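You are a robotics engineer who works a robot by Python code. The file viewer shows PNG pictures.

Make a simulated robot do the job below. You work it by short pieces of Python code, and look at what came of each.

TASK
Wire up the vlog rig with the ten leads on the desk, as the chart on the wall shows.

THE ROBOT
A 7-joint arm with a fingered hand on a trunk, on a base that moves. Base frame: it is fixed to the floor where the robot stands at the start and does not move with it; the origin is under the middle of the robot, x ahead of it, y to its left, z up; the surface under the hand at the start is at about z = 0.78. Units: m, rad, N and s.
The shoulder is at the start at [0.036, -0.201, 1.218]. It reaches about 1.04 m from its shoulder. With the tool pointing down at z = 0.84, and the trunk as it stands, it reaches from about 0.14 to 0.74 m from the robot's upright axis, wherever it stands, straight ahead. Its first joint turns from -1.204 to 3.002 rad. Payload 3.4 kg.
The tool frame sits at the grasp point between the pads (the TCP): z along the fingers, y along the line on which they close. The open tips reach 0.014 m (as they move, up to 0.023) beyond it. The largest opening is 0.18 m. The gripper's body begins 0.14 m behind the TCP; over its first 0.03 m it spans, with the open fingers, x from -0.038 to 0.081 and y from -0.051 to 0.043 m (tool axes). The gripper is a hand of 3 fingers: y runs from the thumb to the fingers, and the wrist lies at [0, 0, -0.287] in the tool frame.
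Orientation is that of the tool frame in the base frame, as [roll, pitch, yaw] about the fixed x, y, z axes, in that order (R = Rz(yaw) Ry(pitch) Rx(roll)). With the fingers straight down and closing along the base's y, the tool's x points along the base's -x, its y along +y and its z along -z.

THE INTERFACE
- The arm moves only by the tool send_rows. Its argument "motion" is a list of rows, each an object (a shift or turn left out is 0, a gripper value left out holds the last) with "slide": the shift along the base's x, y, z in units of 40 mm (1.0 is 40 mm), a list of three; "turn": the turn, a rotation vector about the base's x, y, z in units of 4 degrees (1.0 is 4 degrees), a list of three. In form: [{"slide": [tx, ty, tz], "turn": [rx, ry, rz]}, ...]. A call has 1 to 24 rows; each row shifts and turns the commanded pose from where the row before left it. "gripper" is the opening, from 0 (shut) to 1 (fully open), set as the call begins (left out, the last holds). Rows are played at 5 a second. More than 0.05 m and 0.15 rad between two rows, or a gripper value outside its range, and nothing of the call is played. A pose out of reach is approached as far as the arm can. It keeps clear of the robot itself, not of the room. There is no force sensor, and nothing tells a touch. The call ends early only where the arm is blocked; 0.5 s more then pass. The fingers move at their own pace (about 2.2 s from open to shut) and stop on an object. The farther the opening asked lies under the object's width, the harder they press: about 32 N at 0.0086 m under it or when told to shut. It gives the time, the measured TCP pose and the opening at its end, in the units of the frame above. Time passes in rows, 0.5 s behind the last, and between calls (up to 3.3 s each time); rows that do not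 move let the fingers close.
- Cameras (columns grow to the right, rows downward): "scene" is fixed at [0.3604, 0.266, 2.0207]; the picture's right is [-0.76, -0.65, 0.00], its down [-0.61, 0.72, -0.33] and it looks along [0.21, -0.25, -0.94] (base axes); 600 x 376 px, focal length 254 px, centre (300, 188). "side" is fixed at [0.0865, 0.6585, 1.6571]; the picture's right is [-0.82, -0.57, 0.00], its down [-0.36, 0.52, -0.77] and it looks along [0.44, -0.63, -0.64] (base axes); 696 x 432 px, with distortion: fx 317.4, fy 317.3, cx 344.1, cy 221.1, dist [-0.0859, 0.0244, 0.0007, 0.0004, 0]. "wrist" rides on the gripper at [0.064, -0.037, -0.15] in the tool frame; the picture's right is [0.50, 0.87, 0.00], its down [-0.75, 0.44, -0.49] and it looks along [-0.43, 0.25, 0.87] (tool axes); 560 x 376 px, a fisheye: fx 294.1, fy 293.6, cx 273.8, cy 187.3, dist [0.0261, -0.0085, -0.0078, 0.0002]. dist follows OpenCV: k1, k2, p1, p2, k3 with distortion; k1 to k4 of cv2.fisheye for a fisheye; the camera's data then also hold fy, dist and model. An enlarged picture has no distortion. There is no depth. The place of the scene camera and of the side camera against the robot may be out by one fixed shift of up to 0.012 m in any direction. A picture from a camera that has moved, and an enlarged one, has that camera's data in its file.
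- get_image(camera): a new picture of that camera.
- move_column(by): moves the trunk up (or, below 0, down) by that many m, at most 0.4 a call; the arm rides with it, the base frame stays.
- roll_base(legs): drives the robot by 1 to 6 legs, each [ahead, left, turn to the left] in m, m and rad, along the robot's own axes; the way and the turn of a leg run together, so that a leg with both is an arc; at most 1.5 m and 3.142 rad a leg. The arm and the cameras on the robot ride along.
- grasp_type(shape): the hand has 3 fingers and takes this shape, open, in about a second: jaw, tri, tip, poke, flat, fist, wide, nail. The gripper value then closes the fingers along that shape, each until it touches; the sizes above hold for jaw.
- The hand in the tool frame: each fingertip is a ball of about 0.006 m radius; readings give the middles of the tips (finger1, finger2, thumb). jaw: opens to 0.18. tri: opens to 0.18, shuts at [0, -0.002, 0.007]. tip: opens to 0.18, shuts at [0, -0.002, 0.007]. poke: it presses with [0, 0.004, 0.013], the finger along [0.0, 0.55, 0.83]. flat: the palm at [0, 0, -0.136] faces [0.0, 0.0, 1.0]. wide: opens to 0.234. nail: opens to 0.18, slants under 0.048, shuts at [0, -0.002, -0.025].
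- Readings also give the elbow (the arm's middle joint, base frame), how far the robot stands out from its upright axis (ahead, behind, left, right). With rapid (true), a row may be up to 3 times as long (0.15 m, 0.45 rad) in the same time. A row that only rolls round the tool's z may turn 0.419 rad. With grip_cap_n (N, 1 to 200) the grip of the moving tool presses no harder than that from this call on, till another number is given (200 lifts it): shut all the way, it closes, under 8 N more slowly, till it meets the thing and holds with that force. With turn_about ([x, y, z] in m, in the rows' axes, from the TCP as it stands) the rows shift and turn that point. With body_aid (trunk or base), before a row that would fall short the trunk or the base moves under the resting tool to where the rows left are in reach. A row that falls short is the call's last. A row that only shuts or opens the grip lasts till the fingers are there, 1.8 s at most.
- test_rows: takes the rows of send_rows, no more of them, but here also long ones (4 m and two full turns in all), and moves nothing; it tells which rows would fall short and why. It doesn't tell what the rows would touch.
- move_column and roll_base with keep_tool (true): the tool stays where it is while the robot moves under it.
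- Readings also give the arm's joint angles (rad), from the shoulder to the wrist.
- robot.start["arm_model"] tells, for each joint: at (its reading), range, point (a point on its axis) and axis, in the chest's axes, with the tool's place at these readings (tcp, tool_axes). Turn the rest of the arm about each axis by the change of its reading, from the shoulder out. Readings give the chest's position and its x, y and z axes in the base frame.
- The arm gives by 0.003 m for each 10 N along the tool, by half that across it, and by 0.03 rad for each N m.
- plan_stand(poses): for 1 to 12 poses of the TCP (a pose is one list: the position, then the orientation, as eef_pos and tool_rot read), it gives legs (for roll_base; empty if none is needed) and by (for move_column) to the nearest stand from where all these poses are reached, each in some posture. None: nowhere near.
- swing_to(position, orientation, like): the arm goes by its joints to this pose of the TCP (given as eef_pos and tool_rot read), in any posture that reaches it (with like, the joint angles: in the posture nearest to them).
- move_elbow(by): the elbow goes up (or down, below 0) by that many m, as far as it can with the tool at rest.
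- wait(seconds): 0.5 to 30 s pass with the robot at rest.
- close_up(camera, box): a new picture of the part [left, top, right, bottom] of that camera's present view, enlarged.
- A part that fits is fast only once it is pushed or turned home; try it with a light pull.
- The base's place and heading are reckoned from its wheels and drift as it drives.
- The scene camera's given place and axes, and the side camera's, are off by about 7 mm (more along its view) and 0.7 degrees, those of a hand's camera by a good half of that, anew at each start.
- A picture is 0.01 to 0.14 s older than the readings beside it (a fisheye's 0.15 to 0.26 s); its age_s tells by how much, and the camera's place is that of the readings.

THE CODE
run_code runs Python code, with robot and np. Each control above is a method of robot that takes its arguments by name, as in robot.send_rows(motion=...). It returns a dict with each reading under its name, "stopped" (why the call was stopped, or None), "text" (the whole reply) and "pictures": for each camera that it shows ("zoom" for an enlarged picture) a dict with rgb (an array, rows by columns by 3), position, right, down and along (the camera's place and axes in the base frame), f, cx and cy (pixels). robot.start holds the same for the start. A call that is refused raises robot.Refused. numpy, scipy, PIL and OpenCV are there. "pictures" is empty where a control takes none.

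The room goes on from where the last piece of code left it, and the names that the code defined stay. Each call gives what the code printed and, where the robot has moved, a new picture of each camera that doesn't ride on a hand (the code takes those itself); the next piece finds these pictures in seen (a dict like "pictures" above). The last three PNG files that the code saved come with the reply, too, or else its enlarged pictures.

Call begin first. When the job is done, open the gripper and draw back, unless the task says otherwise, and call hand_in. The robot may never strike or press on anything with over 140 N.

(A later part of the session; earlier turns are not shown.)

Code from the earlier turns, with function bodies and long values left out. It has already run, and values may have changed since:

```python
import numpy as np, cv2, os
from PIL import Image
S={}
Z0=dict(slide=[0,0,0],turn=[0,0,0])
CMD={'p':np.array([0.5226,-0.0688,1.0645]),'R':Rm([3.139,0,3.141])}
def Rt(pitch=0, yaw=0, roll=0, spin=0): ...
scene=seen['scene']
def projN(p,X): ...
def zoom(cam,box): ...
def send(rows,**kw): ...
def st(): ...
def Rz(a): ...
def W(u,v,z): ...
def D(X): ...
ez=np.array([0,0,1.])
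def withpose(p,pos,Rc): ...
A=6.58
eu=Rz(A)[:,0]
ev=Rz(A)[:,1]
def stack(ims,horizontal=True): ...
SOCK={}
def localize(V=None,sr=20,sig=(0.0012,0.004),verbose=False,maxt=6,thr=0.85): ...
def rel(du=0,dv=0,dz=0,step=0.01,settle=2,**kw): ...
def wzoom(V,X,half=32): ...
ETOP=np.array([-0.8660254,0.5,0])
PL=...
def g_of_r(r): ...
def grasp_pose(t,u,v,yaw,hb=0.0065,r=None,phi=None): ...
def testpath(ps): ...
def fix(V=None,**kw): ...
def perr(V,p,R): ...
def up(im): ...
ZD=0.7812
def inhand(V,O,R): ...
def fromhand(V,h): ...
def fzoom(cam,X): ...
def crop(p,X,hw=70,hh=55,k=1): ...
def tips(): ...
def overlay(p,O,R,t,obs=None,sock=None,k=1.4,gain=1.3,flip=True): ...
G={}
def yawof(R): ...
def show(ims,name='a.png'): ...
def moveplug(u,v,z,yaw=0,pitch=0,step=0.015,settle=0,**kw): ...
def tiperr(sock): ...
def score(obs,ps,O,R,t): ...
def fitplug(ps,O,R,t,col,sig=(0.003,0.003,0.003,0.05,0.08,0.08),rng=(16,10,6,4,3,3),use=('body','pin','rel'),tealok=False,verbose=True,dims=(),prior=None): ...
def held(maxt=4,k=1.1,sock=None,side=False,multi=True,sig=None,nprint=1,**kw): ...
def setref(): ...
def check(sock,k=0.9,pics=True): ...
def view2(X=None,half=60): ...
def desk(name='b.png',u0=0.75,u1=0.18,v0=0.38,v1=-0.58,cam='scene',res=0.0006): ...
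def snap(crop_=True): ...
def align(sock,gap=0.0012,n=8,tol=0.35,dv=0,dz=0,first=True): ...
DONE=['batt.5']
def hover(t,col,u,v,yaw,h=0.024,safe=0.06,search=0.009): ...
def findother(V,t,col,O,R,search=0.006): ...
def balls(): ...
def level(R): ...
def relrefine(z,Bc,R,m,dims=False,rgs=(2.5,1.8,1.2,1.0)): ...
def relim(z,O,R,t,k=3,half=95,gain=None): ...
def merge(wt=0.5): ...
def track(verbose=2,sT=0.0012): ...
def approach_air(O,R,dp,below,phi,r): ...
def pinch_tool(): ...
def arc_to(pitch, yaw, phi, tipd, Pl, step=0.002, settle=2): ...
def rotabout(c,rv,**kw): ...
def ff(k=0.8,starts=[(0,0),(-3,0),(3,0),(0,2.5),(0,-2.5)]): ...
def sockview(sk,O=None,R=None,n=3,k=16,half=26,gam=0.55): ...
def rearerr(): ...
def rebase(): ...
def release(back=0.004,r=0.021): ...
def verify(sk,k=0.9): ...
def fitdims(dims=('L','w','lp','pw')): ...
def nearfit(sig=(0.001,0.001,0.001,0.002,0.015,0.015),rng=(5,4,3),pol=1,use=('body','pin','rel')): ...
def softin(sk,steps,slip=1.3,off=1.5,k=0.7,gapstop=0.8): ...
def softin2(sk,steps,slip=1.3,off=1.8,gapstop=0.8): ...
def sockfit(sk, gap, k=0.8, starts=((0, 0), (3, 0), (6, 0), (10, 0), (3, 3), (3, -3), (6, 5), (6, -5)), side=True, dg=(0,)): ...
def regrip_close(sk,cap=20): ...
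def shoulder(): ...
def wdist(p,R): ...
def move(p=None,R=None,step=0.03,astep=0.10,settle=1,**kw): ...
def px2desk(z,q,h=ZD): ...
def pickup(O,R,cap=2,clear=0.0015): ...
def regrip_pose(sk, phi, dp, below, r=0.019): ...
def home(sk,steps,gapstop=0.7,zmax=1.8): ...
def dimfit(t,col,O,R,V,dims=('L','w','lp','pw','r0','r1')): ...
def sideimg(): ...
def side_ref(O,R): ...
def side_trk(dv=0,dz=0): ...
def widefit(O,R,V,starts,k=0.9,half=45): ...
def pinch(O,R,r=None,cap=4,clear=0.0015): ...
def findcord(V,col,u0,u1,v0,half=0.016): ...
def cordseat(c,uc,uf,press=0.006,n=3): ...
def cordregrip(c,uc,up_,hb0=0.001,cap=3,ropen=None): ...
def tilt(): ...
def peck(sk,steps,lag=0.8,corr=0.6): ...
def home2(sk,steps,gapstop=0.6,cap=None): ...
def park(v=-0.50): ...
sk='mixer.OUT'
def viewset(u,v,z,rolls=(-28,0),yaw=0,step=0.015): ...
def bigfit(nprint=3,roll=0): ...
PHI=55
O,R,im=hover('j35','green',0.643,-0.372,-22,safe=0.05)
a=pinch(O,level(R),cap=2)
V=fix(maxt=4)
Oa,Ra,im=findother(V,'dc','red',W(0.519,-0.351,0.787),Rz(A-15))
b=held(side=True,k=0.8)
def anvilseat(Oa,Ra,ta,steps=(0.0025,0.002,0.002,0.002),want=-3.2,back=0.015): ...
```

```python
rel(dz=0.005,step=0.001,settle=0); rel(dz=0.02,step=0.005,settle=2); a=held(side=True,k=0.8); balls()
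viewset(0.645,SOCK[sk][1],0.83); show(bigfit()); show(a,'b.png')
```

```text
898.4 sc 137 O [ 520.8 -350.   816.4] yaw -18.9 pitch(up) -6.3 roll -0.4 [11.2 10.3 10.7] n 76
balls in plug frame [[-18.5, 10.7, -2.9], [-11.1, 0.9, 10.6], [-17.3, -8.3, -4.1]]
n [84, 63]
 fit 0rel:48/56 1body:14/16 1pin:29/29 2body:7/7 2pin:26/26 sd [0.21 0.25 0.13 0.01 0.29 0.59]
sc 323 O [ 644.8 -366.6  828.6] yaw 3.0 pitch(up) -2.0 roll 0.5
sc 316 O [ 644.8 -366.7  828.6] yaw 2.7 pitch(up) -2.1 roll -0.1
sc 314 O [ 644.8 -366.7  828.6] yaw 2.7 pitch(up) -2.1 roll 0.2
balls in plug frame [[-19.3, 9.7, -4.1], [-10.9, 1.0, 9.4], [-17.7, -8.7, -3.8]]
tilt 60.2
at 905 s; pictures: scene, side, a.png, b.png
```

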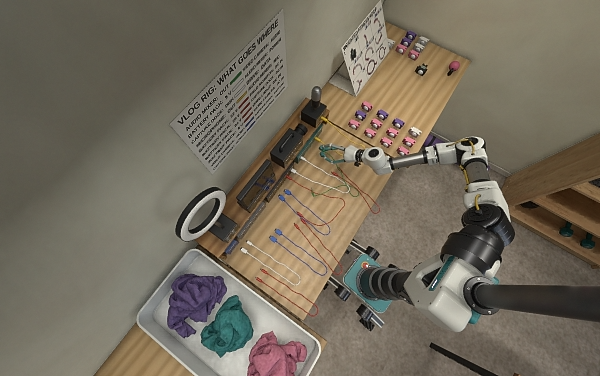

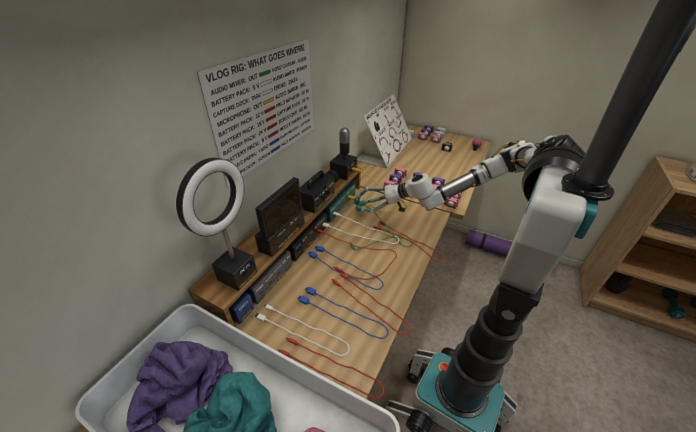

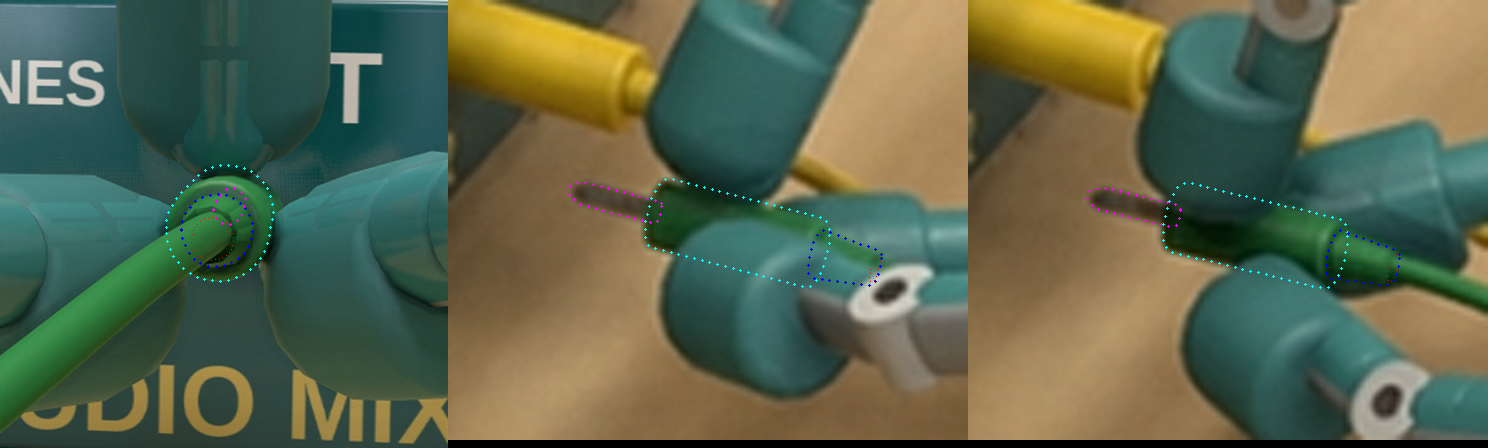

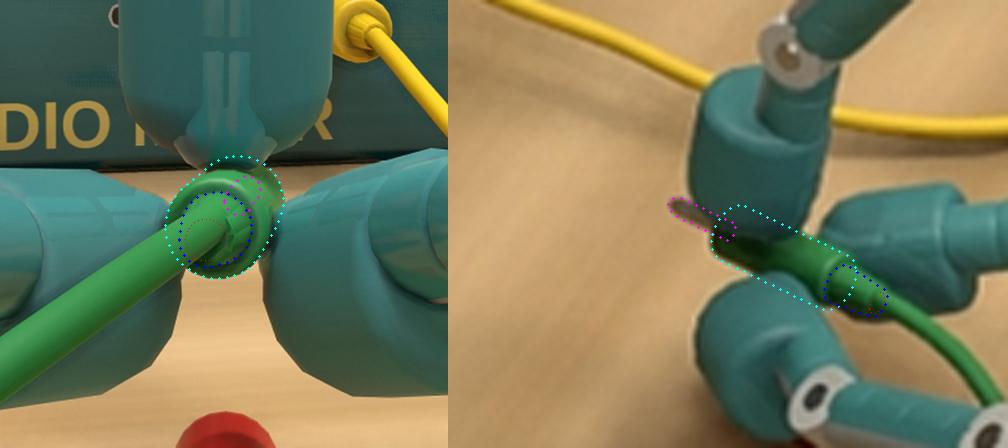

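```python
def enter(sk,n=9,refit=True,sigk=1.0):
    align(sk,gap=0.002,n=3,tol=0.4); check(sk)
    if refit:
        O1,R1=nearfit(); G['H']=inhand(G['V'],O1,R1); setref(); check(sk,pics=False)
    align(sk,gap=0.0015,n=4,tol=0.3,first=False); s0=sockview(sk,G['O'],G['R'],half=28,k=9)
    side_ref(G['O'],G['R']); G['sref']['v']=tiperr(sk)[1]
    peck(sk,[0.001]*n); balls()
    return np.vstack([s0,sockview(sk,G['O'],G['R'],half=28,k=9)])
show(enter(sk),'b.png'); show(check(sk))
```

```text
906.8 tip [-12.27  -0.18  -0.1 ] gap 26.0 ypr 0.2 0.0 -0.2 rear shift left -0.53 up 0.47 (0.79) [10.2  9.  10.7] n 53
908.3 tip [-5.09  0.95 -0.14] gap 18.8 ypr 0.2 0.1 -0.2 rear shift left -0.49 up 0.43 (0.85) [10.2  9.  10.7] n 52
909.2 tip [-2.4  -0.14  0.27] gap 16.1 ypr 0.2 0.1 -0.2 rear shift left -0.67 up 0.07 (0.72) [11.2  9.3 10.7] n 49
909.2 tip [-2.4  -0.14  0.27] gap 16.1 ypr 0.2 0.1 -0.2 rear shift left -0.66 up 0.07 (0.72) [11.2  9.3 10.7] n 49
 fit 0body:3/3 0rel:52/61 1body:15/15 1pin:17/17 sd [0.29 0.27 0.24 0.01 0.53 0.63]
O [ 688.  -368.2  816.5] yaw 1.1 pitch(up) -1.4 roll -0.2 tip [-2.48  0.12 -0.48]
909.2 tip [-2.48  0.12 -0.48] gap 16.2 ypr 1.1 -1.4 -0.2 rear shift left -0.00 up -0.00 (1.00) [11.2  9.3 10.7] n 49
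909.9 tip [-1.87  0.1  -0.52] gap 15.6 ypr 1.1 -1.4 -0.1 rear shift left 0.10 up -0.21 (0.88) [11.2  9.3 10.7] n 49
910.8 tip [-1.75  0.03 -0.31] gap 15.4 ypr 1.1 -1.5 -0.1 rear shift left 0.13 up -0.21 (0.83) [11.2  9.3 10.7] n 49
911.5 tip [-1.72 -0.09 -0.21] gap 15.4 ypr 1.1 -1.4 -0.1 rear shift left 0.15 up -0.31 (0.84) [11.2  9.2 10.7] n 49
   SIDE gap 15.4 (moved 0.0, z -0.0) ncc 1.00
912.4 tip [-0.93  0.13 -0.03] gap 14.6 ypr 1.1 -1.5 -0.1 rear shift left 0.14 up -0.34 (0.88) [11.2  9.2 10.7] n 50
   SIDE gap 14.5 (moved 0.9, z 0.2) ncc 0.99
913.9 tip [0.33 0.29 0.34] gap 13.4 ypr 1.1 -1.5 -0.1 rear shift left 0.12 up -0.31 (0.80) [11.2  9.2 10.7] n 50
   SIDE gap 13.4 (moved 2.0, z 0.8) ncc 0.99
914.8 tip [ 0.57 -0.12  0.79] gap 13.1 ypr 1.1 -1.5 -0.1 rear shift left -0.25 up -0.47 (0.47) [11.4  9.2 10.7] n 51
   SIDE gap 13.4 (moved 2.0, z 1.6) ncc 0.97
915.7 tip [ 2.24 -0.35  0.4 ] gap 11.4 ypr 1.1 -1.4 -0.1 rear shift left -0.53 up -0.36 (0.78) [11.   9.5 10.7] n 50
   SIDE gap 11.5 (moved 3.9, z 0.7) ncc 0.97
916.7 tip [ 2.97  0.2  -0.07] gap 10.7 ypr 1.1 -1.5 -0.1 rear shift left -0.36 up -0.52 (0.72) [11.3  9.5 10.7] n 50
   SIDE gap 11.2 (moved 4.3, z 0.2) ncc 0.98
917.6 tip [ 3.84  0.29 -0.11] gap 9.9 ypr 1.1 -1.5 -0.1 rear shift left -0.77 up -1.42 (0.62) [11.   8.7 10.7] n 48
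   SIDE gap 10.8 (moved 4.6, z -0.4) ncc 0.98
  blocked
balls in plug frame [[-19.2, 9.8, -3.4], [-12.5, 2.5, 9.5], [-17.7, -8.4, -4.0]]
917.6 tip [ 3.83  0.3  -0.11] gap 9.9 ypr 1.1 -1.5 -0.1 rear shift left -0.77 up -1.42 (0.62) [11.   8.7 10.7] n 48
at 918 s; pictures: scene, side, b.png, a.png
```

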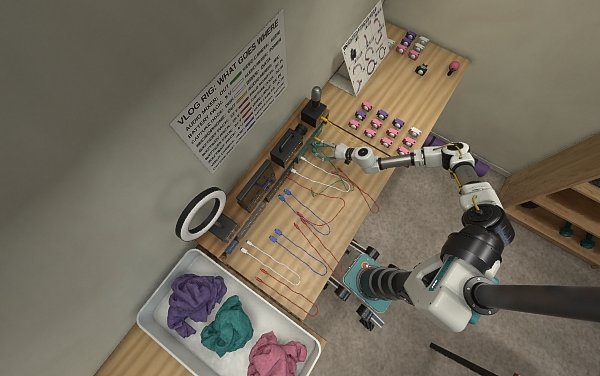

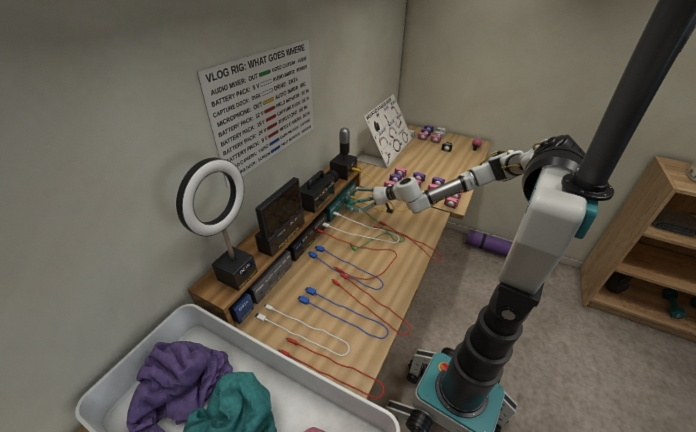

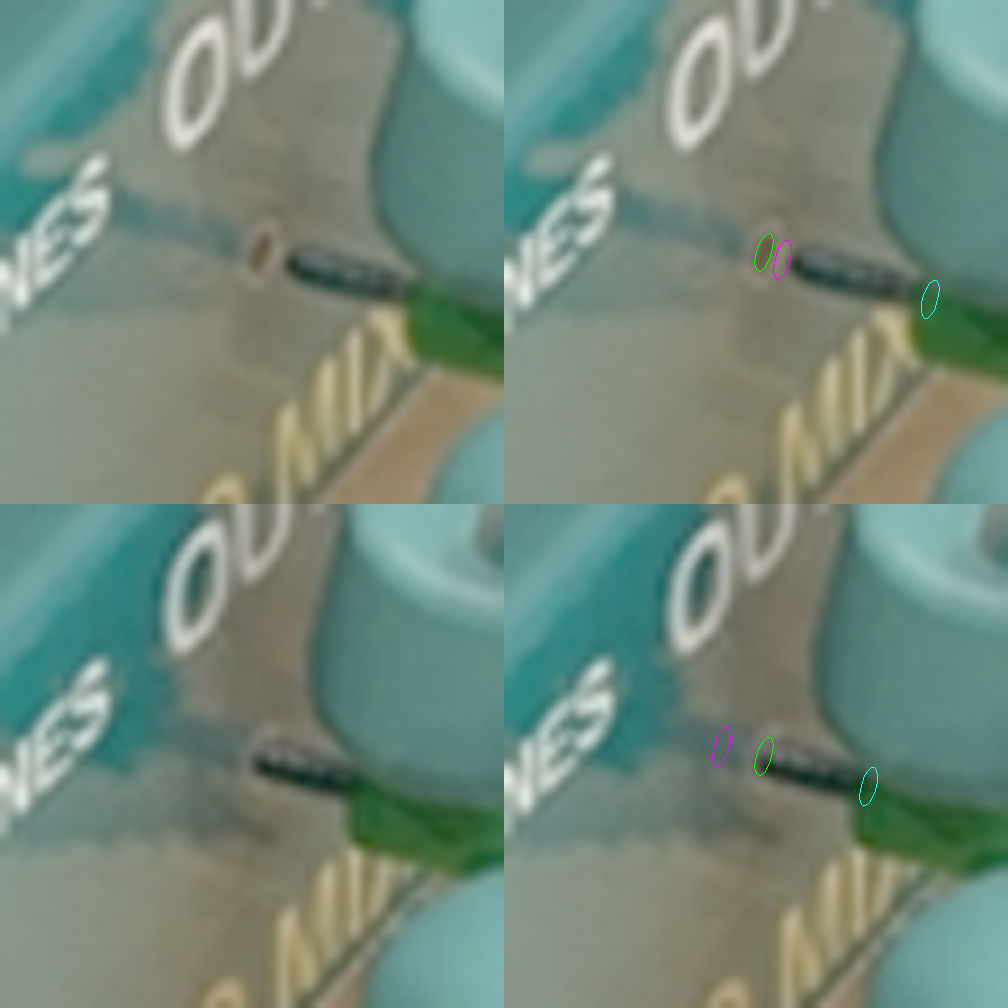

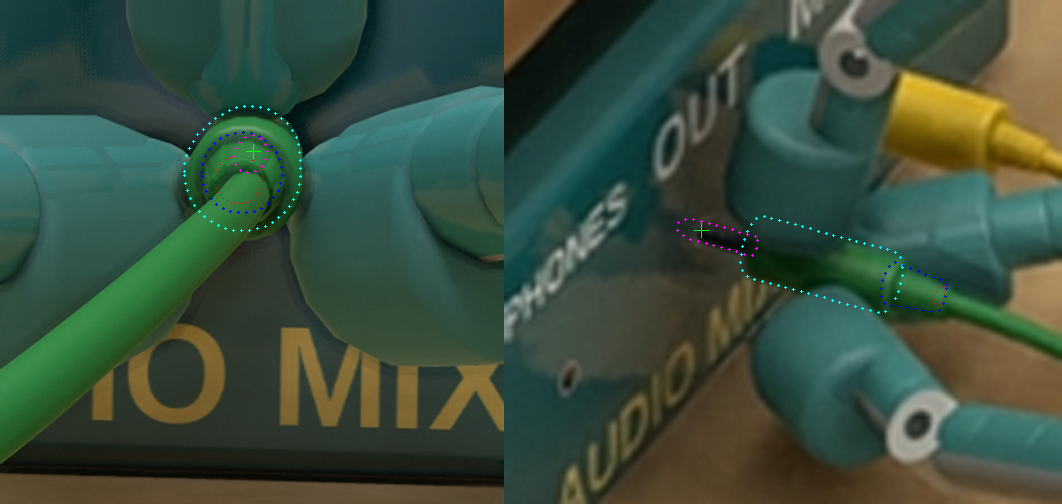

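```python
send([Z0],gripper=0.0,grip_cap_n=5)
ims=home2(sk,[0.002]*9,cap=16); show(np.vstack([ims[0],ims[-1]]))
```

```text
919.7 tip [4.77 0.01 0.47] gap 8.9 ypr 1.1 -1.3 -0.1 rear shift left -0.14 up -0.38 (0.75) [ 9.4  6.4 10.6] n 47
   GAP 10.1 rear off axis v -0.80 z 1.13  (moved in hand [-1.16 -0.05 -0.26]) sc 62
balls in plug frame [[-18.1, 8.4, -2.1], [-13.8, 0.7, 8.7], [-17.4, -9.0, -1.8]]
   SIDE gap 10.1 (moved 5.3, z 0.1) ncc 0.98
921.3 tip [4.89 0.31 0.42] gap 8.8 ypr 0.7 -1.4 0.3 rear shift left 0.37 up -0.86 (0.84) [10.2  6.4  8.5] n 45
   GAP 9.5 rear off axis v 0.17 z 1.17  (moved in hand [-0.73  0.34 -0.23]) sc 54
balls in plug frame [[-17.3, 9.6, -0.7], [-13.0, 0.3, 9.0], [-15.5, -7.5, -1.1]]
   SIDE gap 9.4 (moved 6.0, z -0.0) ncc 0.93
922.4 tip [ 5.65  0.97 -0.38] gap 8.0 ypr 0.8 -1.2 0.2 rear shift left 0.18 up -2.03 (0.60) [9.5 6.4 8.5] n 45
   GAP 7.9 rear off axis v 0.38 z -0.13  (moved in hand [ 0.17 -0.03 -0.6 ]) sc 51
balls in plug frame [[-16.6, 8.7, -0.9], [-13.2, 0.3, 9.6], [-15.7, -7.4, -0.5]]
   SIDE gap 7.8 (moved 7.6, z -1.3) ncc 0.87
923.5 tip [ 7.66  0.74 -0.93] gap 6.0 ypr 0.8 -1.2 0.2 rear shift left -0.02 up -1.87 (0.66) [9.5 6.4 9.8] n 46
   GAP 6.5 rear off axis v 0.01 z -0.30  (moved in hand [-0.48 -0.18 -0.21]) sc 44
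balls in plug frame [[-16.1, 8.8, -0.7], [-12.7, 0.5, 9.8], [-16.2, -8.1, -1.0]]
   SIDE gap 6.5 (moved 8.9, z -1.1) ncc 0.91
924.6 tip [ 8.15  0.11 -1.01] gap 5.5 ypr 0.8 -1.2 0.3 rear shift left -0.31 up -1.95 (0.65) [10.4  6.4  9.8] n 46
   GAP 5.6 rear off axis v -0.60 z -0.20  (moved in hand [-0.03 -0.16 -0.04]) sc 48
balls in plug frame [[-16.4, 9.7, -1.2], [-12.7, 0.7, 9.9], [-16.2, -8.0, -1.0]]
   SIDE gap 5.6 (moved 9.8, z -1.1) ncc 0.94
925.7 tip [ 9.06  0.28 -0.99] gap 4.6 ypr 0.8 -1.3 0.3 rear shift left -0.37 up -1.98 (0.67) [9.2 6.7 9.8] n 45
   GAP 2.1 rear off axis v -0.26 z -0.41  (moved in hand [ 2.55 -0.01 -0.3 ]) sc 40
balls in plug frame [[-19.8, 7.7, -1.4], [-14.5, 0.5, 9.9], [-18.8, -7.9, -0.7]]
   SIDE gap 4.9 (moved 10.5, z -1.1) ncc 0.94
926.8 tip [12.85  0.21 -1.18] gap 0.8 ypr 0.8 -1.3 0.3 rear shift left -0.51 up -2.11 (0.65) [9.2 6.  9.8] n 47
   GAP 3.6 rear off axis v -0.56 z -0.15  (moved in hand [-2.75 -0.21  0.13]) sc 24
balls in plug frame [[-17.1, 7.9, -1.4], [-11.6, 0.5, 9.0], [-16.0, -7.8, -0.8]]
   SIDE gap 3.8 (moved 11.6, z -1.1) ncc 0.95
928.4 tip [12.95  0.26 -0.92] gap 0.7 ypr 0.8 -1.3 0.2 rear shift left -0.28 up -1.46 (0.77) [9.2 6.5 9.8] n 46
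   GAP 4.0 rear off axis v -0.34 z 0.58  (moved in hand [-3.21 -0.05  0.62]) sc 21
balls in plug frame [[-13.8, 7.9, -2.0], [-8.8, 1.1, 9.2], [-12.8, -7.7, -1.3]]
   SIDE gap 0.6 (moved 14.8, z -0.7) ncc 0.97
at 928 s; pictures: scene, side, a.png
```

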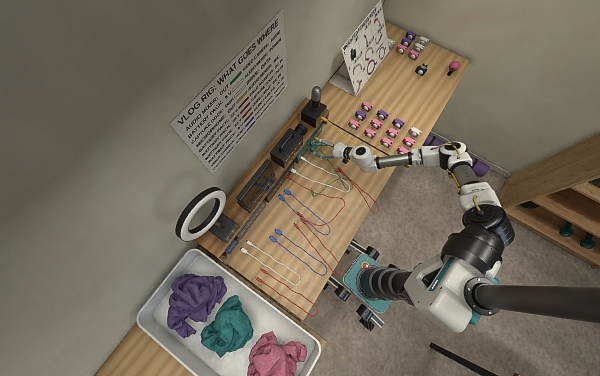

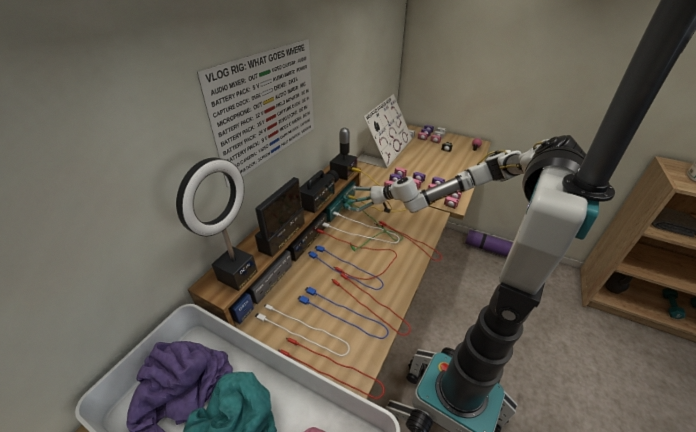

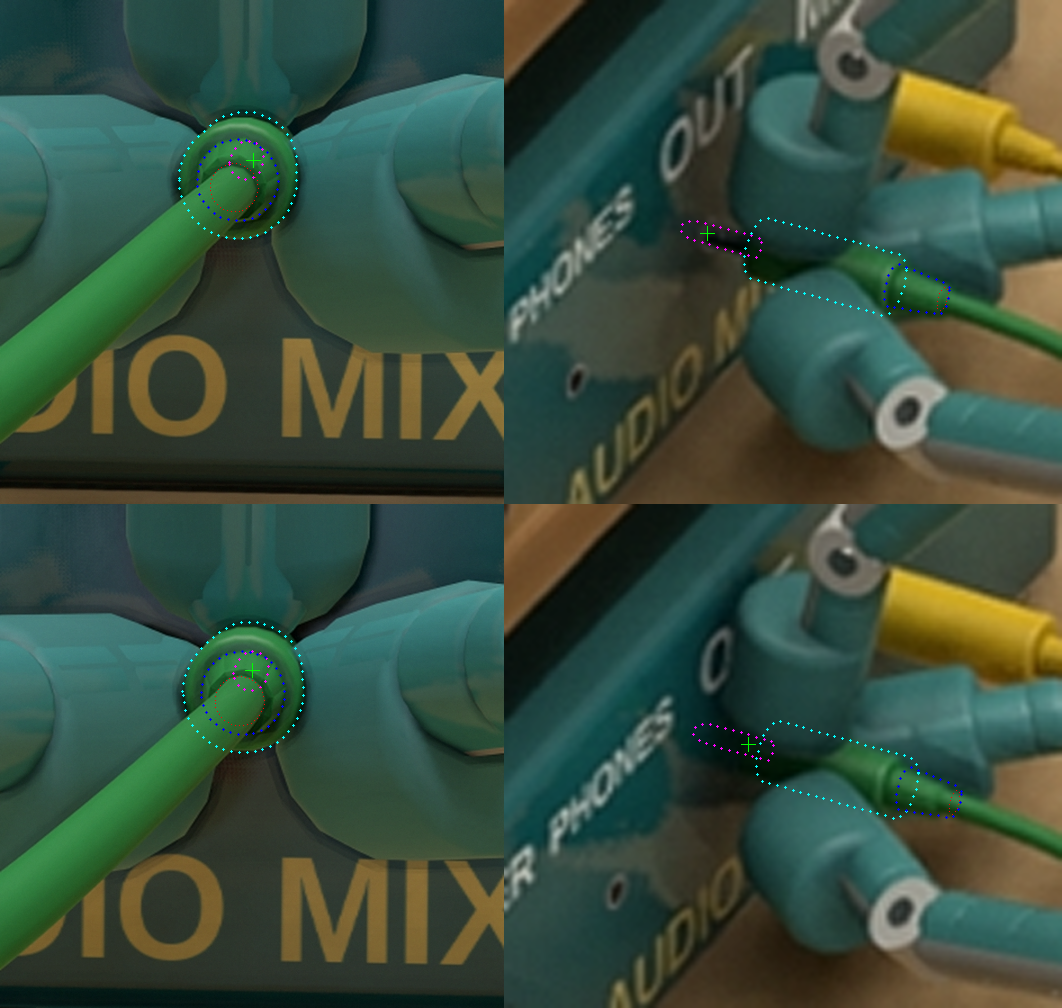

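```python
def setgap(sg):
    V=G['V']; O,R=fromhand(V,G['H']); O=O+eu*(SOCK[sk][0]-sg/1000-D(O)[0]); G['H']=inhand(V,O,R); G['O']=O
def rear2(sock,k=0.9):
    t=G['t']; V=G['V']; O,R=fromhand(V,G['H']); L=PL[t]['L']; res=[]; ps=[G['z'],G['zs']]
    for a,b in [(0,0),(0.0008,0),(-0.0008,0),(0,0.0008),(0,-0.0008),(0.0012,0.0012),(-0.0012,0.0012),(0.0012,-0.0012),(-0.0012,-0.0012)]:
        try:
            O1,R1,obs=fitplug(ps,O+ev*a+ez*b,R,t,G['col'],sig=(0.0002,0.002,0.002,0.0002,0.0002,0.0002),rng=(7,5,3,3),use=('body','rel'),verbose=False); res.append((score(obs,ps,O1,R1,t)-3*np.sum(((O1-O)*1000)**2),O1))
        except Exception: pass
    res.sort(key=lambda a:-a[0]); sc,O1=res[0] if res else (0,O); G['H']=inhand(V,O1,R); G['O']=O1; G['re']=(D(O1-R[:,0]*L)-SOCK[sock])*1000
    b=((np.array(S['fingertips'])-G['H'][0])@G['H'][1]*1000); G['b']=b
    print('   rear off v %.2f z %.2f sc %d pads x %.1f z %.1f top x %.1f'%(G['re'][1],G['re'][2],sc,b[[0,2],0].mean(),b[[0,2],2].mean(),b[1,0]))
    return stack([overlay(G['z'],O1,R,t,k=k,sock=sock,gain=1.0 if G['col']=='white' else 1.4),overlay(G['zs'],O1,R,t,k=5*k,sock=sock,flip=False)])
def quietcheck(sock):
    V=fix(maxt=4); O,R=fromhand(V,G['H']); G['O'],G['R'],G['V']=O,R,V
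    G['z']=withpose(zoom('wrist',[272-33,150-33,272+33,150+33]),V['pos'],V['Rc']); G['zs']=crop(fzoom('side',O),O-R[:,0]*0.006,62,56)
def state(sk):
    quietcheck(sk); print('%.1f hand gap %.1f'%(S['t'],(SOCK[sk][0]-D(G['O'])[0])*1000),end=''); sg=side_trk(dv=G.get('re',[0,0,0])[1]-G['sref'].get('v',0)); setgap(sg); return rear2(sk)
def home2(sk,steps,gapstop=0.75,cap=None,g=0.6):
    ims=[]
    if cap:
        send([Z0],gripper=0.0,grip_cap_n=min(cap,5)); send([Z0]*4,grip_cap_n=cap); G['re']=np.zeros(3); ims.append(state(sk))
    for du in steps:
        e=np.clip(G['re']/1000,-0.0012,0.0012); rel(du=du,dv=-g*e[1],dz=-g*e[2],step=0.001,settle=2); ims.append(state(sk)); b=G['b']
        if G['sgap']<gapstop or np.abs(G['re'][1:]).max()>2.4 or b[[0,2],2].mean()>G.get('zmax',0.8) or b[1,0]>-7.5: break
    return ims
setgap(0.6); G['re']=np.zeros(3); home2(sk,[0.0015]); release(back=0.003); show(verify(sk))
```

```text
929.3 hand gap -0.1   SIDE gap -0.3 (moved 15.7, z -0.4) ncc 0.95
   rear off v 0.36 z 0.81 sc 23 pads x -16.7 z -1.1 top x -12.4
VERIFY sc 98 O [ 703.9 -367.8  816.5] yaw -0.1 pitch(up) -0.0 roll -0.0 gap 0.2 [(95, np.float64(1.0)), (92, np.float64(1.6))]
at 935 s; pictures: scene, side, a.png
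```

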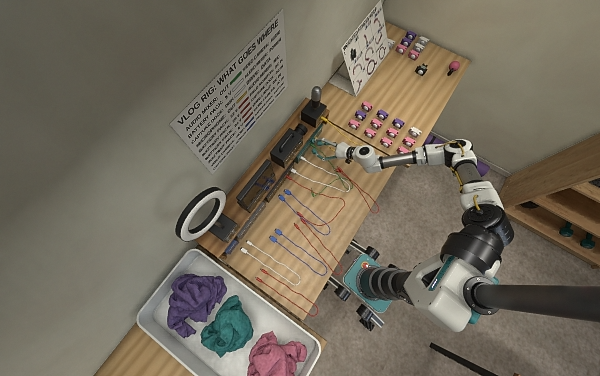

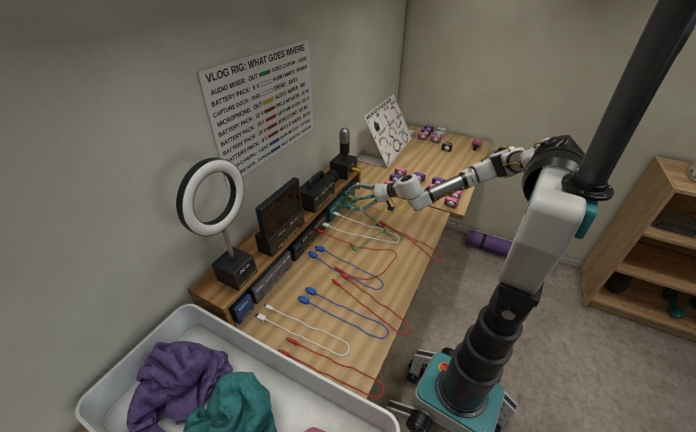

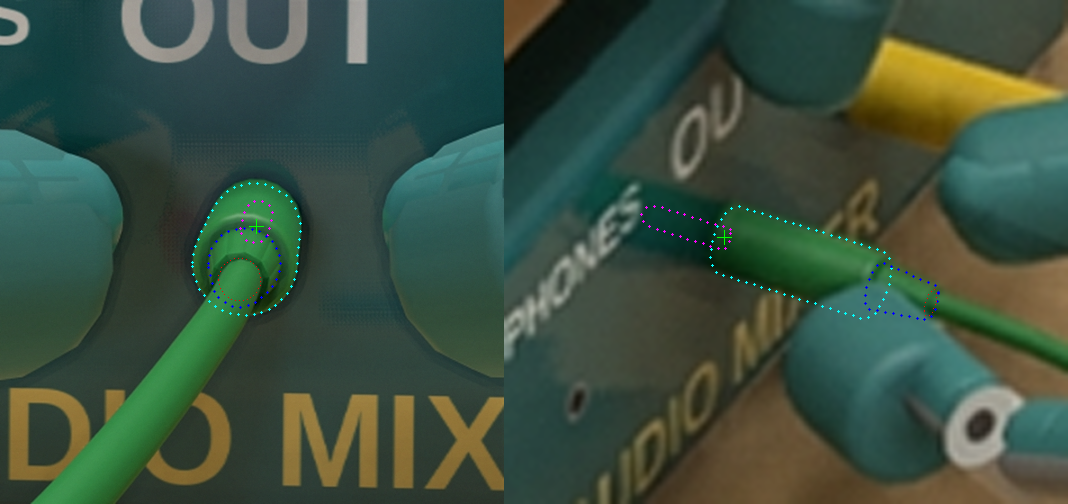

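```python
DONE.append(sk); park(); desk('b.png',0.75,0.22,0.05,-0.5,cam='side',res=0.00045)
```

```text
at 939 s; pictures: scene, side, b.png
```

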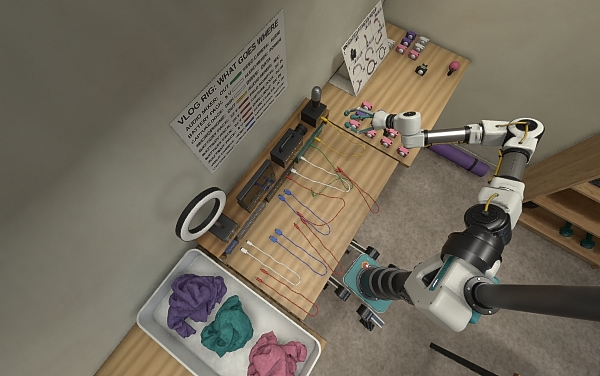

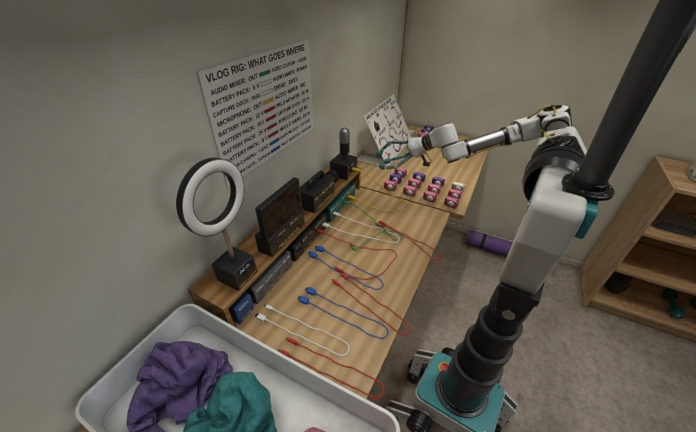

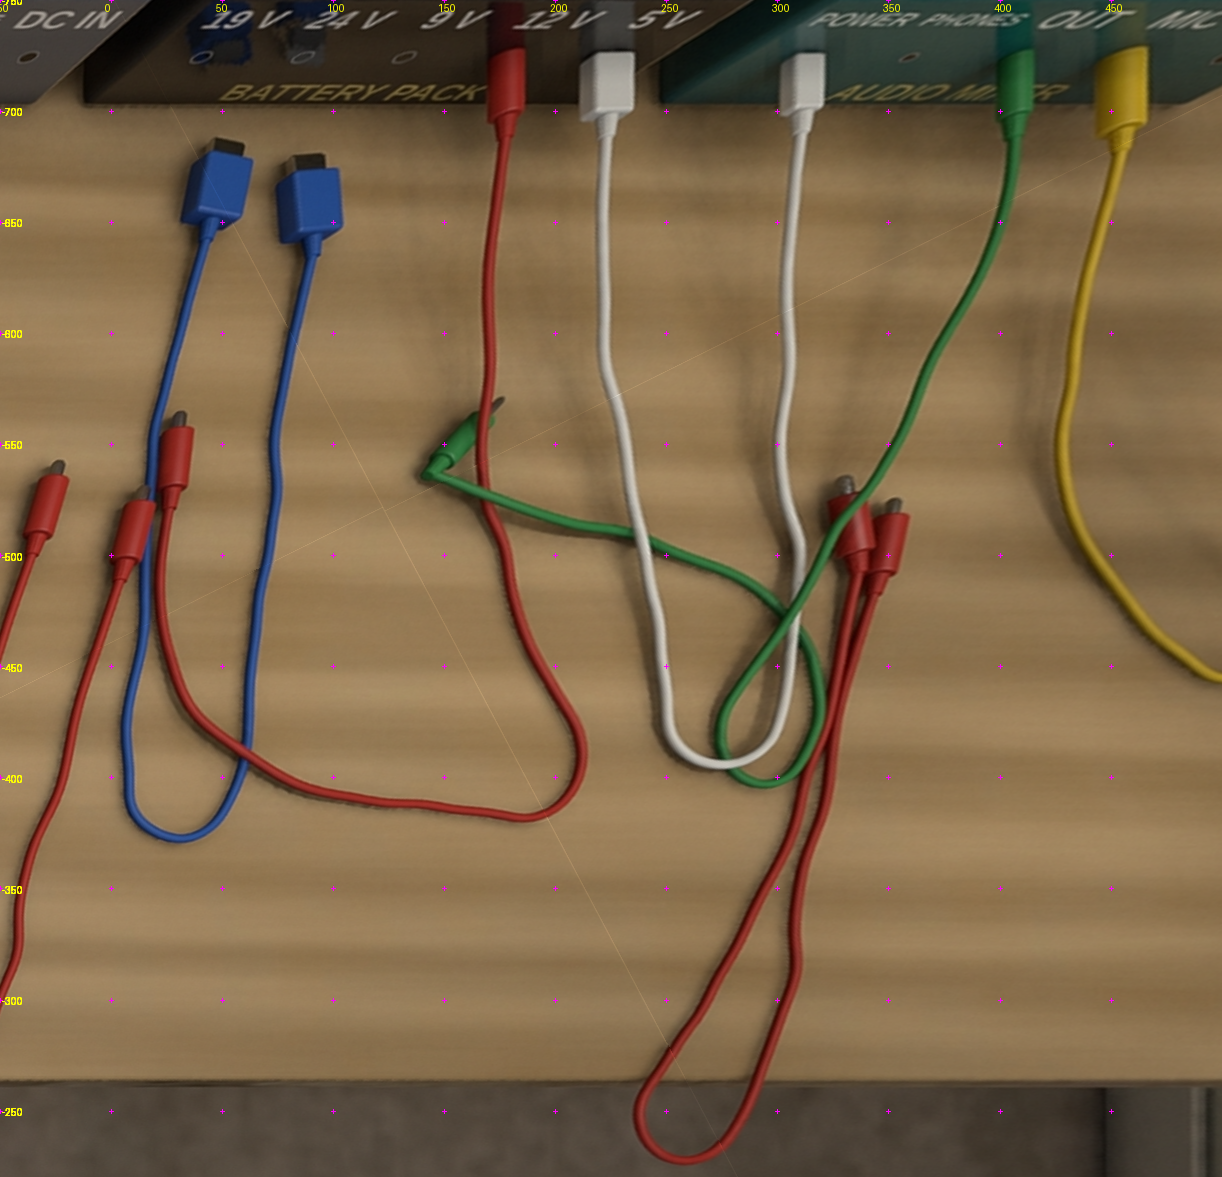

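```python
PHI=52; G.update(t='j35',col='green'); send([Z0],gripper=g_of_r(0.0175),grip_cap_n=3)
move(W(0.58,-0.25,0.92),Rt(PHI,A-25,0,30),settle=0)
pg,Rg=grasp_pose('j35',0.563,-0.169,-43,hb=0.0066,r=0.0175); print(testpath([(pg+ez*0.06,Rg),(pg,Rg)]))
move(pg+ez*0.06,Rg,settle=0); move(pg+ez*0.036,Rg,step=0.01,settle=3); st()
V=fix(maxt=5); X=W(0.55,-0.157,0.787); z=wzoom(V,X,55); zs=crop(fzoom('side',X),X,80,70)
zc=zoom('scene',list(np.r_[projN(scene,X)[0]-[24,20],projN(scene,X)[0]+[24,20]].round().astype(int).tolist()))
show([up(z['rgb']),cv2.resize(zs['rgb'],None,fx=4,fy=4,interpolation=cv2.INTER_CUBIC),zc['rgb']])
```

```text
every row is in reach
fingertips at the last pose, as now bent (base frame): [[0.572, -0.082, 0.788], [0.576, -0.104, 0.809], [0.554, -0.107, 0.787]]
t 946.0 p [0.5627, -0.0902, 0.8375] w 0.0224 q [0.737, 0.344, -1.499, 1.829, -0.096, -1.965, 0.881] elb [0.2762, -0.3039, 0.9961] err [-0.56  1.82  2.5 ] [0.05 0.08 0.18]
at 946 s; pictures: scene, side, a.png
```

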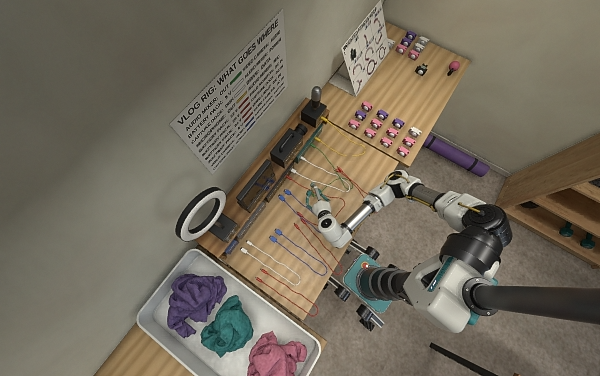

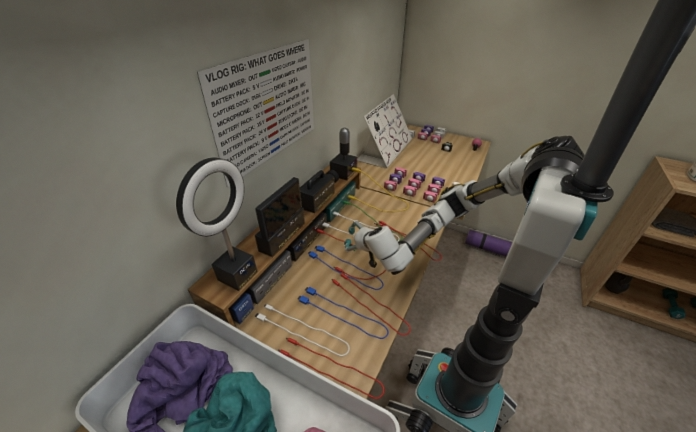

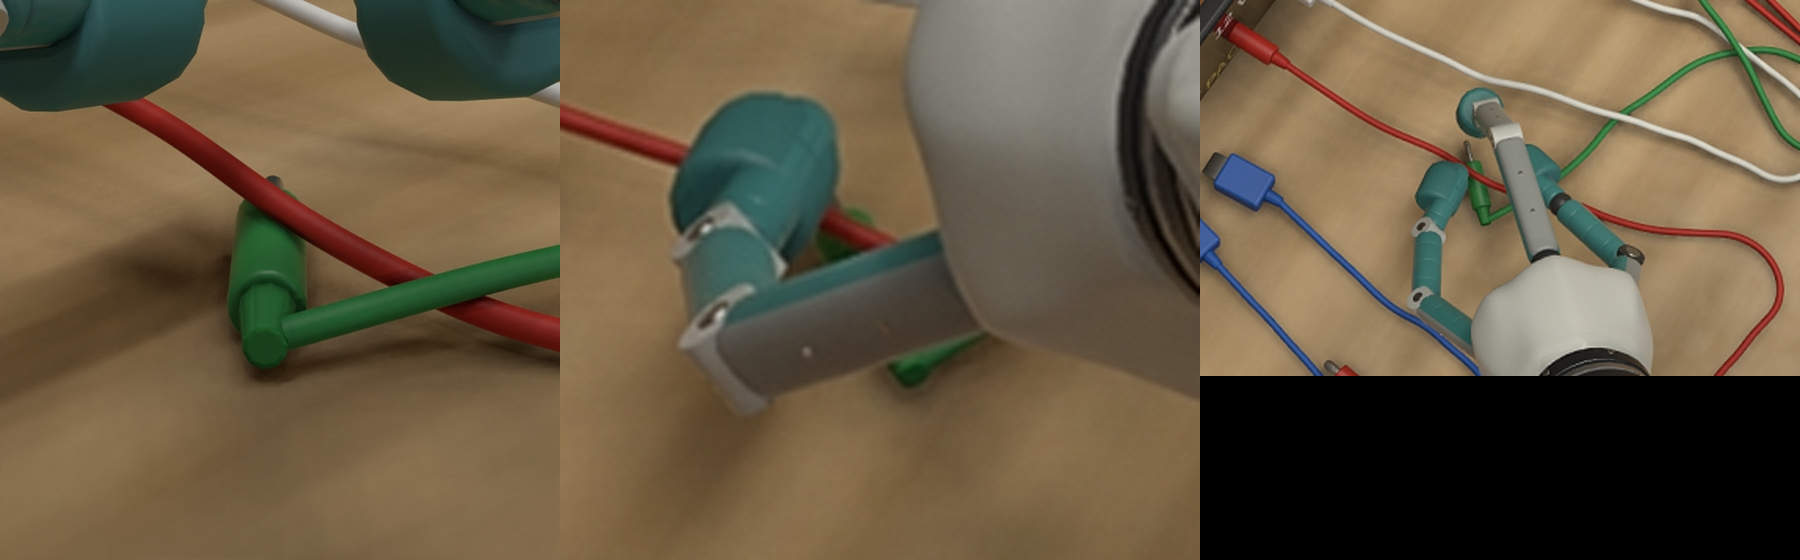

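```python
rel(dz=0.03,settle=0); send([Z0],gripper=0.0,grip_cap_n=3)
Rp=Rt(28,A-10,0,30)
def tipat(u,v,h,R=None):
    R=Rp if R is None else R; return W(u,v,ZD+h)-R@(-0.003*ETOP+np.array([0,0,0.007]))
print(testpath([(tipat(0.588,-0.128,0.07),Rp),(tipat(0.588,-0.128,0.015),Rp),(tipat(0.58,-0.195,0.015),Rp)]))
move(tipat(0.588,-0.126,0.07),Rp,settle=2); fix(maxt=4); move(tipat(0.588,-0.126,0.015),Rp,step=0.012,settle=2); V=fix(maxt=4); print(perr(V,tipat(0.588,-0.126,0.015),Rp),tips())
def sv(X,h=80,k=4):
    zs=crop(fzoom('side',X),X,h,int(h*0.85)); return cv2.resize(zs['rgb'],None,fx=k,fy=k,interpolation=cv2.INTER_CUBIC)
def wv(X,half=60):
    V=localize(maxt=3); return up(wzoom(V,X,half)['rgb'])
X=W(0.56,-0.165,0.79); a=[wv(X),sv(X)]
move(tipat(0.582,-0.192,0.015),Rp,step=0.008,settle=2); b=[wv(X),sv(X)]
show(np.vstack([stack(a),stack(b)]))
```

```text
every row is in reach
fingertips at the last pose, as now bent (base frame): [[0.6, -0.123, 0.795], [0.608, -0.129, 0.801], [0.6, -0.132, 0.796]]
(array([0.24, 0.41, 0.57]), array([0.41, 0.24, 0.62])) [6.8 6.5 3.6]
at 955 s; pictures: scene, side, a.png
```

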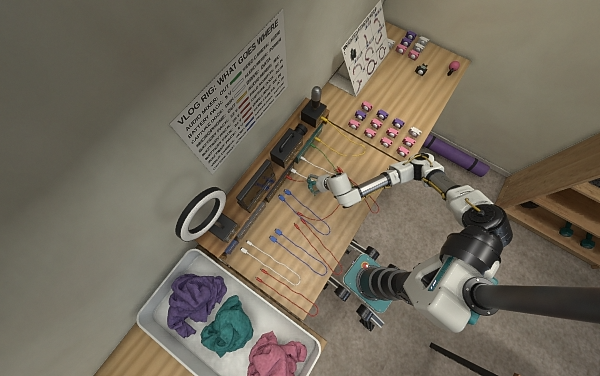

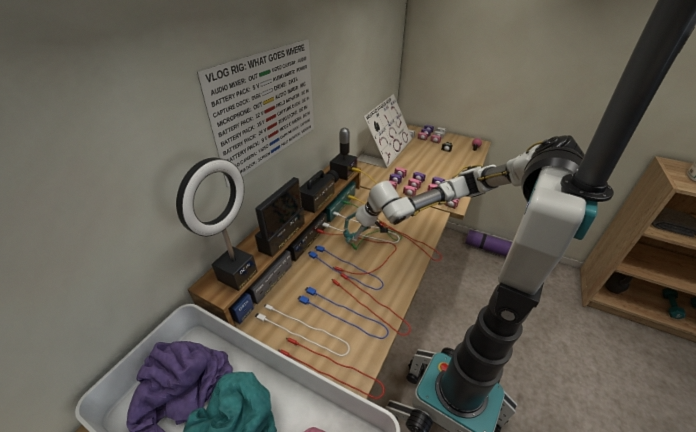

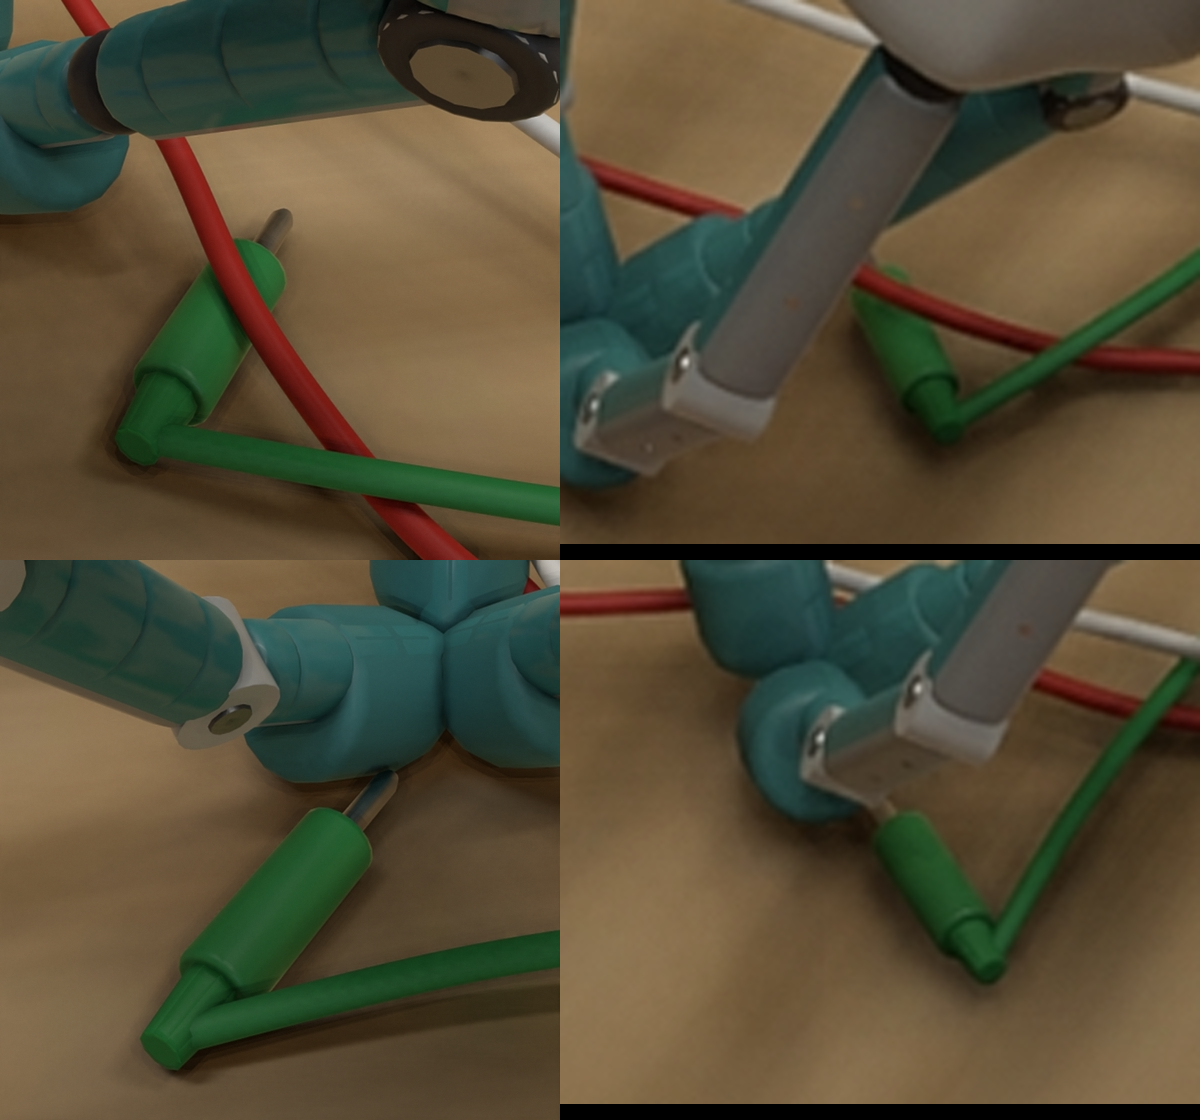

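```python
import inspect
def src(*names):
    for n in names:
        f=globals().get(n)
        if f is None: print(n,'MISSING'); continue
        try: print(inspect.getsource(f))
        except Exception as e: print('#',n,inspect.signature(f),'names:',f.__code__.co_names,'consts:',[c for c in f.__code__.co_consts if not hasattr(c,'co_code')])
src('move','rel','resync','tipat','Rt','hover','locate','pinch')
```

```text
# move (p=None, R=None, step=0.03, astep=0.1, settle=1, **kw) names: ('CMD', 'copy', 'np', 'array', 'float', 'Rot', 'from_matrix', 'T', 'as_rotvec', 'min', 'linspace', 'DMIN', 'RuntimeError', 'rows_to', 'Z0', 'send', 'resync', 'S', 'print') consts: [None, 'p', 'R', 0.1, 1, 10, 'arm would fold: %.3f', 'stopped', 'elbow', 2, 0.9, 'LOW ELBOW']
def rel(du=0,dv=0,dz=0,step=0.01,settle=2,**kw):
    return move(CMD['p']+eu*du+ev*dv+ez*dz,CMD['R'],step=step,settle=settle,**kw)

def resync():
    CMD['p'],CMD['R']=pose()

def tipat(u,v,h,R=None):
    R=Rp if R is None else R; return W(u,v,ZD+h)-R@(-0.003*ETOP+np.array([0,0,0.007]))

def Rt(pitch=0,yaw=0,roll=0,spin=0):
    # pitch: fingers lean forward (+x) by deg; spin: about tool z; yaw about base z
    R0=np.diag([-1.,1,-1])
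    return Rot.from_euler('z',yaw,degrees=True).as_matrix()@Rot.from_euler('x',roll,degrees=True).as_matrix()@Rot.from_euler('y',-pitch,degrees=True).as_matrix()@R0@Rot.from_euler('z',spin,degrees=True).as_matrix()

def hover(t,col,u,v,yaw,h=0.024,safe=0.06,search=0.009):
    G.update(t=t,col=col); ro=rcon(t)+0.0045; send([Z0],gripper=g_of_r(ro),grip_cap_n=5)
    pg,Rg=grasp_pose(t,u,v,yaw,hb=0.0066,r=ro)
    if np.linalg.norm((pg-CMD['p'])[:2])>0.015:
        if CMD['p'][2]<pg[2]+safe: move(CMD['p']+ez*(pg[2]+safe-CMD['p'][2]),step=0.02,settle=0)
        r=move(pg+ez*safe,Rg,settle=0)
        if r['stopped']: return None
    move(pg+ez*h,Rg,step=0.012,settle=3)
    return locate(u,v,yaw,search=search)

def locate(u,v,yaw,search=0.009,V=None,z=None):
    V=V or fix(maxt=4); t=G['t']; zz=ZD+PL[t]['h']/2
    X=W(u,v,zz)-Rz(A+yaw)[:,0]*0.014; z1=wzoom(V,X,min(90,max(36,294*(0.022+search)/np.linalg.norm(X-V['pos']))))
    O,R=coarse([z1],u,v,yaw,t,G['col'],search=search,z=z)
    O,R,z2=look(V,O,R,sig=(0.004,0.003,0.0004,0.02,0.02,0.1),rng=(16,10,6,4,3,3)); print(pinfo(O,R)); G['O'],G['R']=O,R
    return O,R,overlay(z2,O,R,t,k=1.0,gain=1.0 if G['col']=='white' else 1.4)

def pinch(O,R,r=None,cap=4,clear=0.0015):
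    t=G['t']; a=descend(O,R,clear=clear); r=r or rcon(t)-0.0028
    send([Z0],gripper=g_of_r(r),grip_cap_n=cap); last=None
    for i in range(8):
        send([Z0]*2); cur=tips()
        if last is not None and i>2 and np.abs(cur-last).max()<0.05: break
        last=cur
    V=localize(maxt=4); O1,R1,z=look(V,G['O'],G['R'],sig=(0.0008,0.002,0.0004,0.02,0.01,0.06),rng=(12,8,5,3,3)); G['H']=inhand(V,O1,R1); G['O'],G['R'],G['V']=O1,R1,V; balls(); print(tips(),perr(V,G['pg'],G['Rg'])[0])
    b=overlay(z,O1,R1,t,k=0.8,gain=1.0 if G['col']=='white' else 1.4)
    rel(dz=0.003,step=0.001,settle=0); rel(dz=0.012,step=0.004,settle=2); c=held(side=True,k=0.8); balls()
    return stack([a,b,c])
at 955 s; pictures: none, as the robot has not moved
```

```python
print(PL); print(D(CMD['p']), PHI)
rel(dz=0.03,step=0.01)
V=fix(maxt=4)
X=W(0.555,-0.17,ZD)
z=wzoom(V,X,110)
Image.fromarray(z['rgb']).save('a.png')
p=robot.get_image(camera='wrist')['pictures']['wrist']['rgb']; Image.fromarray(p).save('b.png')
```

```text
{'dc': {'kind': 'cyl', 'L': 0.0262, 'w': 0.0118, 'h': 0.0118, 'lp': 0.009, 'pw': 0.0054, 'ph': 0.0054, 'dp': 0.0195, 'r0': 0.0036, 'r1': 0.00263, 'lr': 0.009, 'rc': 0.002, 'rr': 0.0007}, 'j35': {'kind': 'cyl', 'L': 0.0253, 'w': 0.0104, 'h': 0.0104, 'lp': 0.0137, 'pw': 0.0033, 'ph': 0.0033, 'dp': 0.019, 'r0': 0.00357, 'r1': 0.00261, 'lr': 0.009, 'rc': 0.002, 'rr': 0.0007}, 'j63': {'kind': 'cyl', 'L': 0.0324, 'w': 0.0138, 'h': 0.0138, 'lp': 0.0293, 'pw': 0.0061, 'ph': 0.0061, 'dp': 0.022, 'r0': 0.0035, 'r1': 0.0026, 'lr': 0.009, 'rc': 0.002, 'rr': 0.0007}, 'usba': {'kind': 'box', 'L': np.float64(0.025711569460259782), 'w': np.float64(0.01689147034171224), 'h': np.float64(0.009040604462588052), 'lp': np.float64(0.008968214890250634), 'pw': 0.012, 'ph': 0.0045, 'dp': 0.02, 'r0':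 np.float64(0.0035940153649774865), 'r1': np.float64(0.0027530808212662505), 'lr': np.float64(0.009390132514992268), 'rc': 0.002, 'rr': np.float64(0.002077874736930088)}, 'usbc': {'kind': 'box', 'L': np.float64(0.023789276301679204), 'w': np.float64(0.012939612273569821), 'h': np.float64(0.008093171064563904), 'lp': np.float64(0.006647121080595875), 'pw': 0.0083, 'ph': 0.0025, 'dp': 0.0185, 'r0': np.float64(0.0035890915301696265), 'r1': np.float64(0.0027959681876063873), 'lr': np.float64(0.009363276004163689), 'rc': 0.002, 'rr': np.float64(0.002050335544292202)}, 'hdmi': {'kind': 'box', 'L': 0.0275, 'w': 0.0203, 'h': 0.012, 'lp': 0.009, 'pw': 0.014, 'ph': 0.0045, 'dp': 0.021, 'r0': 0.0036, 'r1': 0.0028, 'lr': 0.0093, 'rc': 0.002, 'rr': 0.002}}
[ 0.5814 -0.1919  0.8038] 52
at 957 s; pictures: scene, side, a.png, b.png
```

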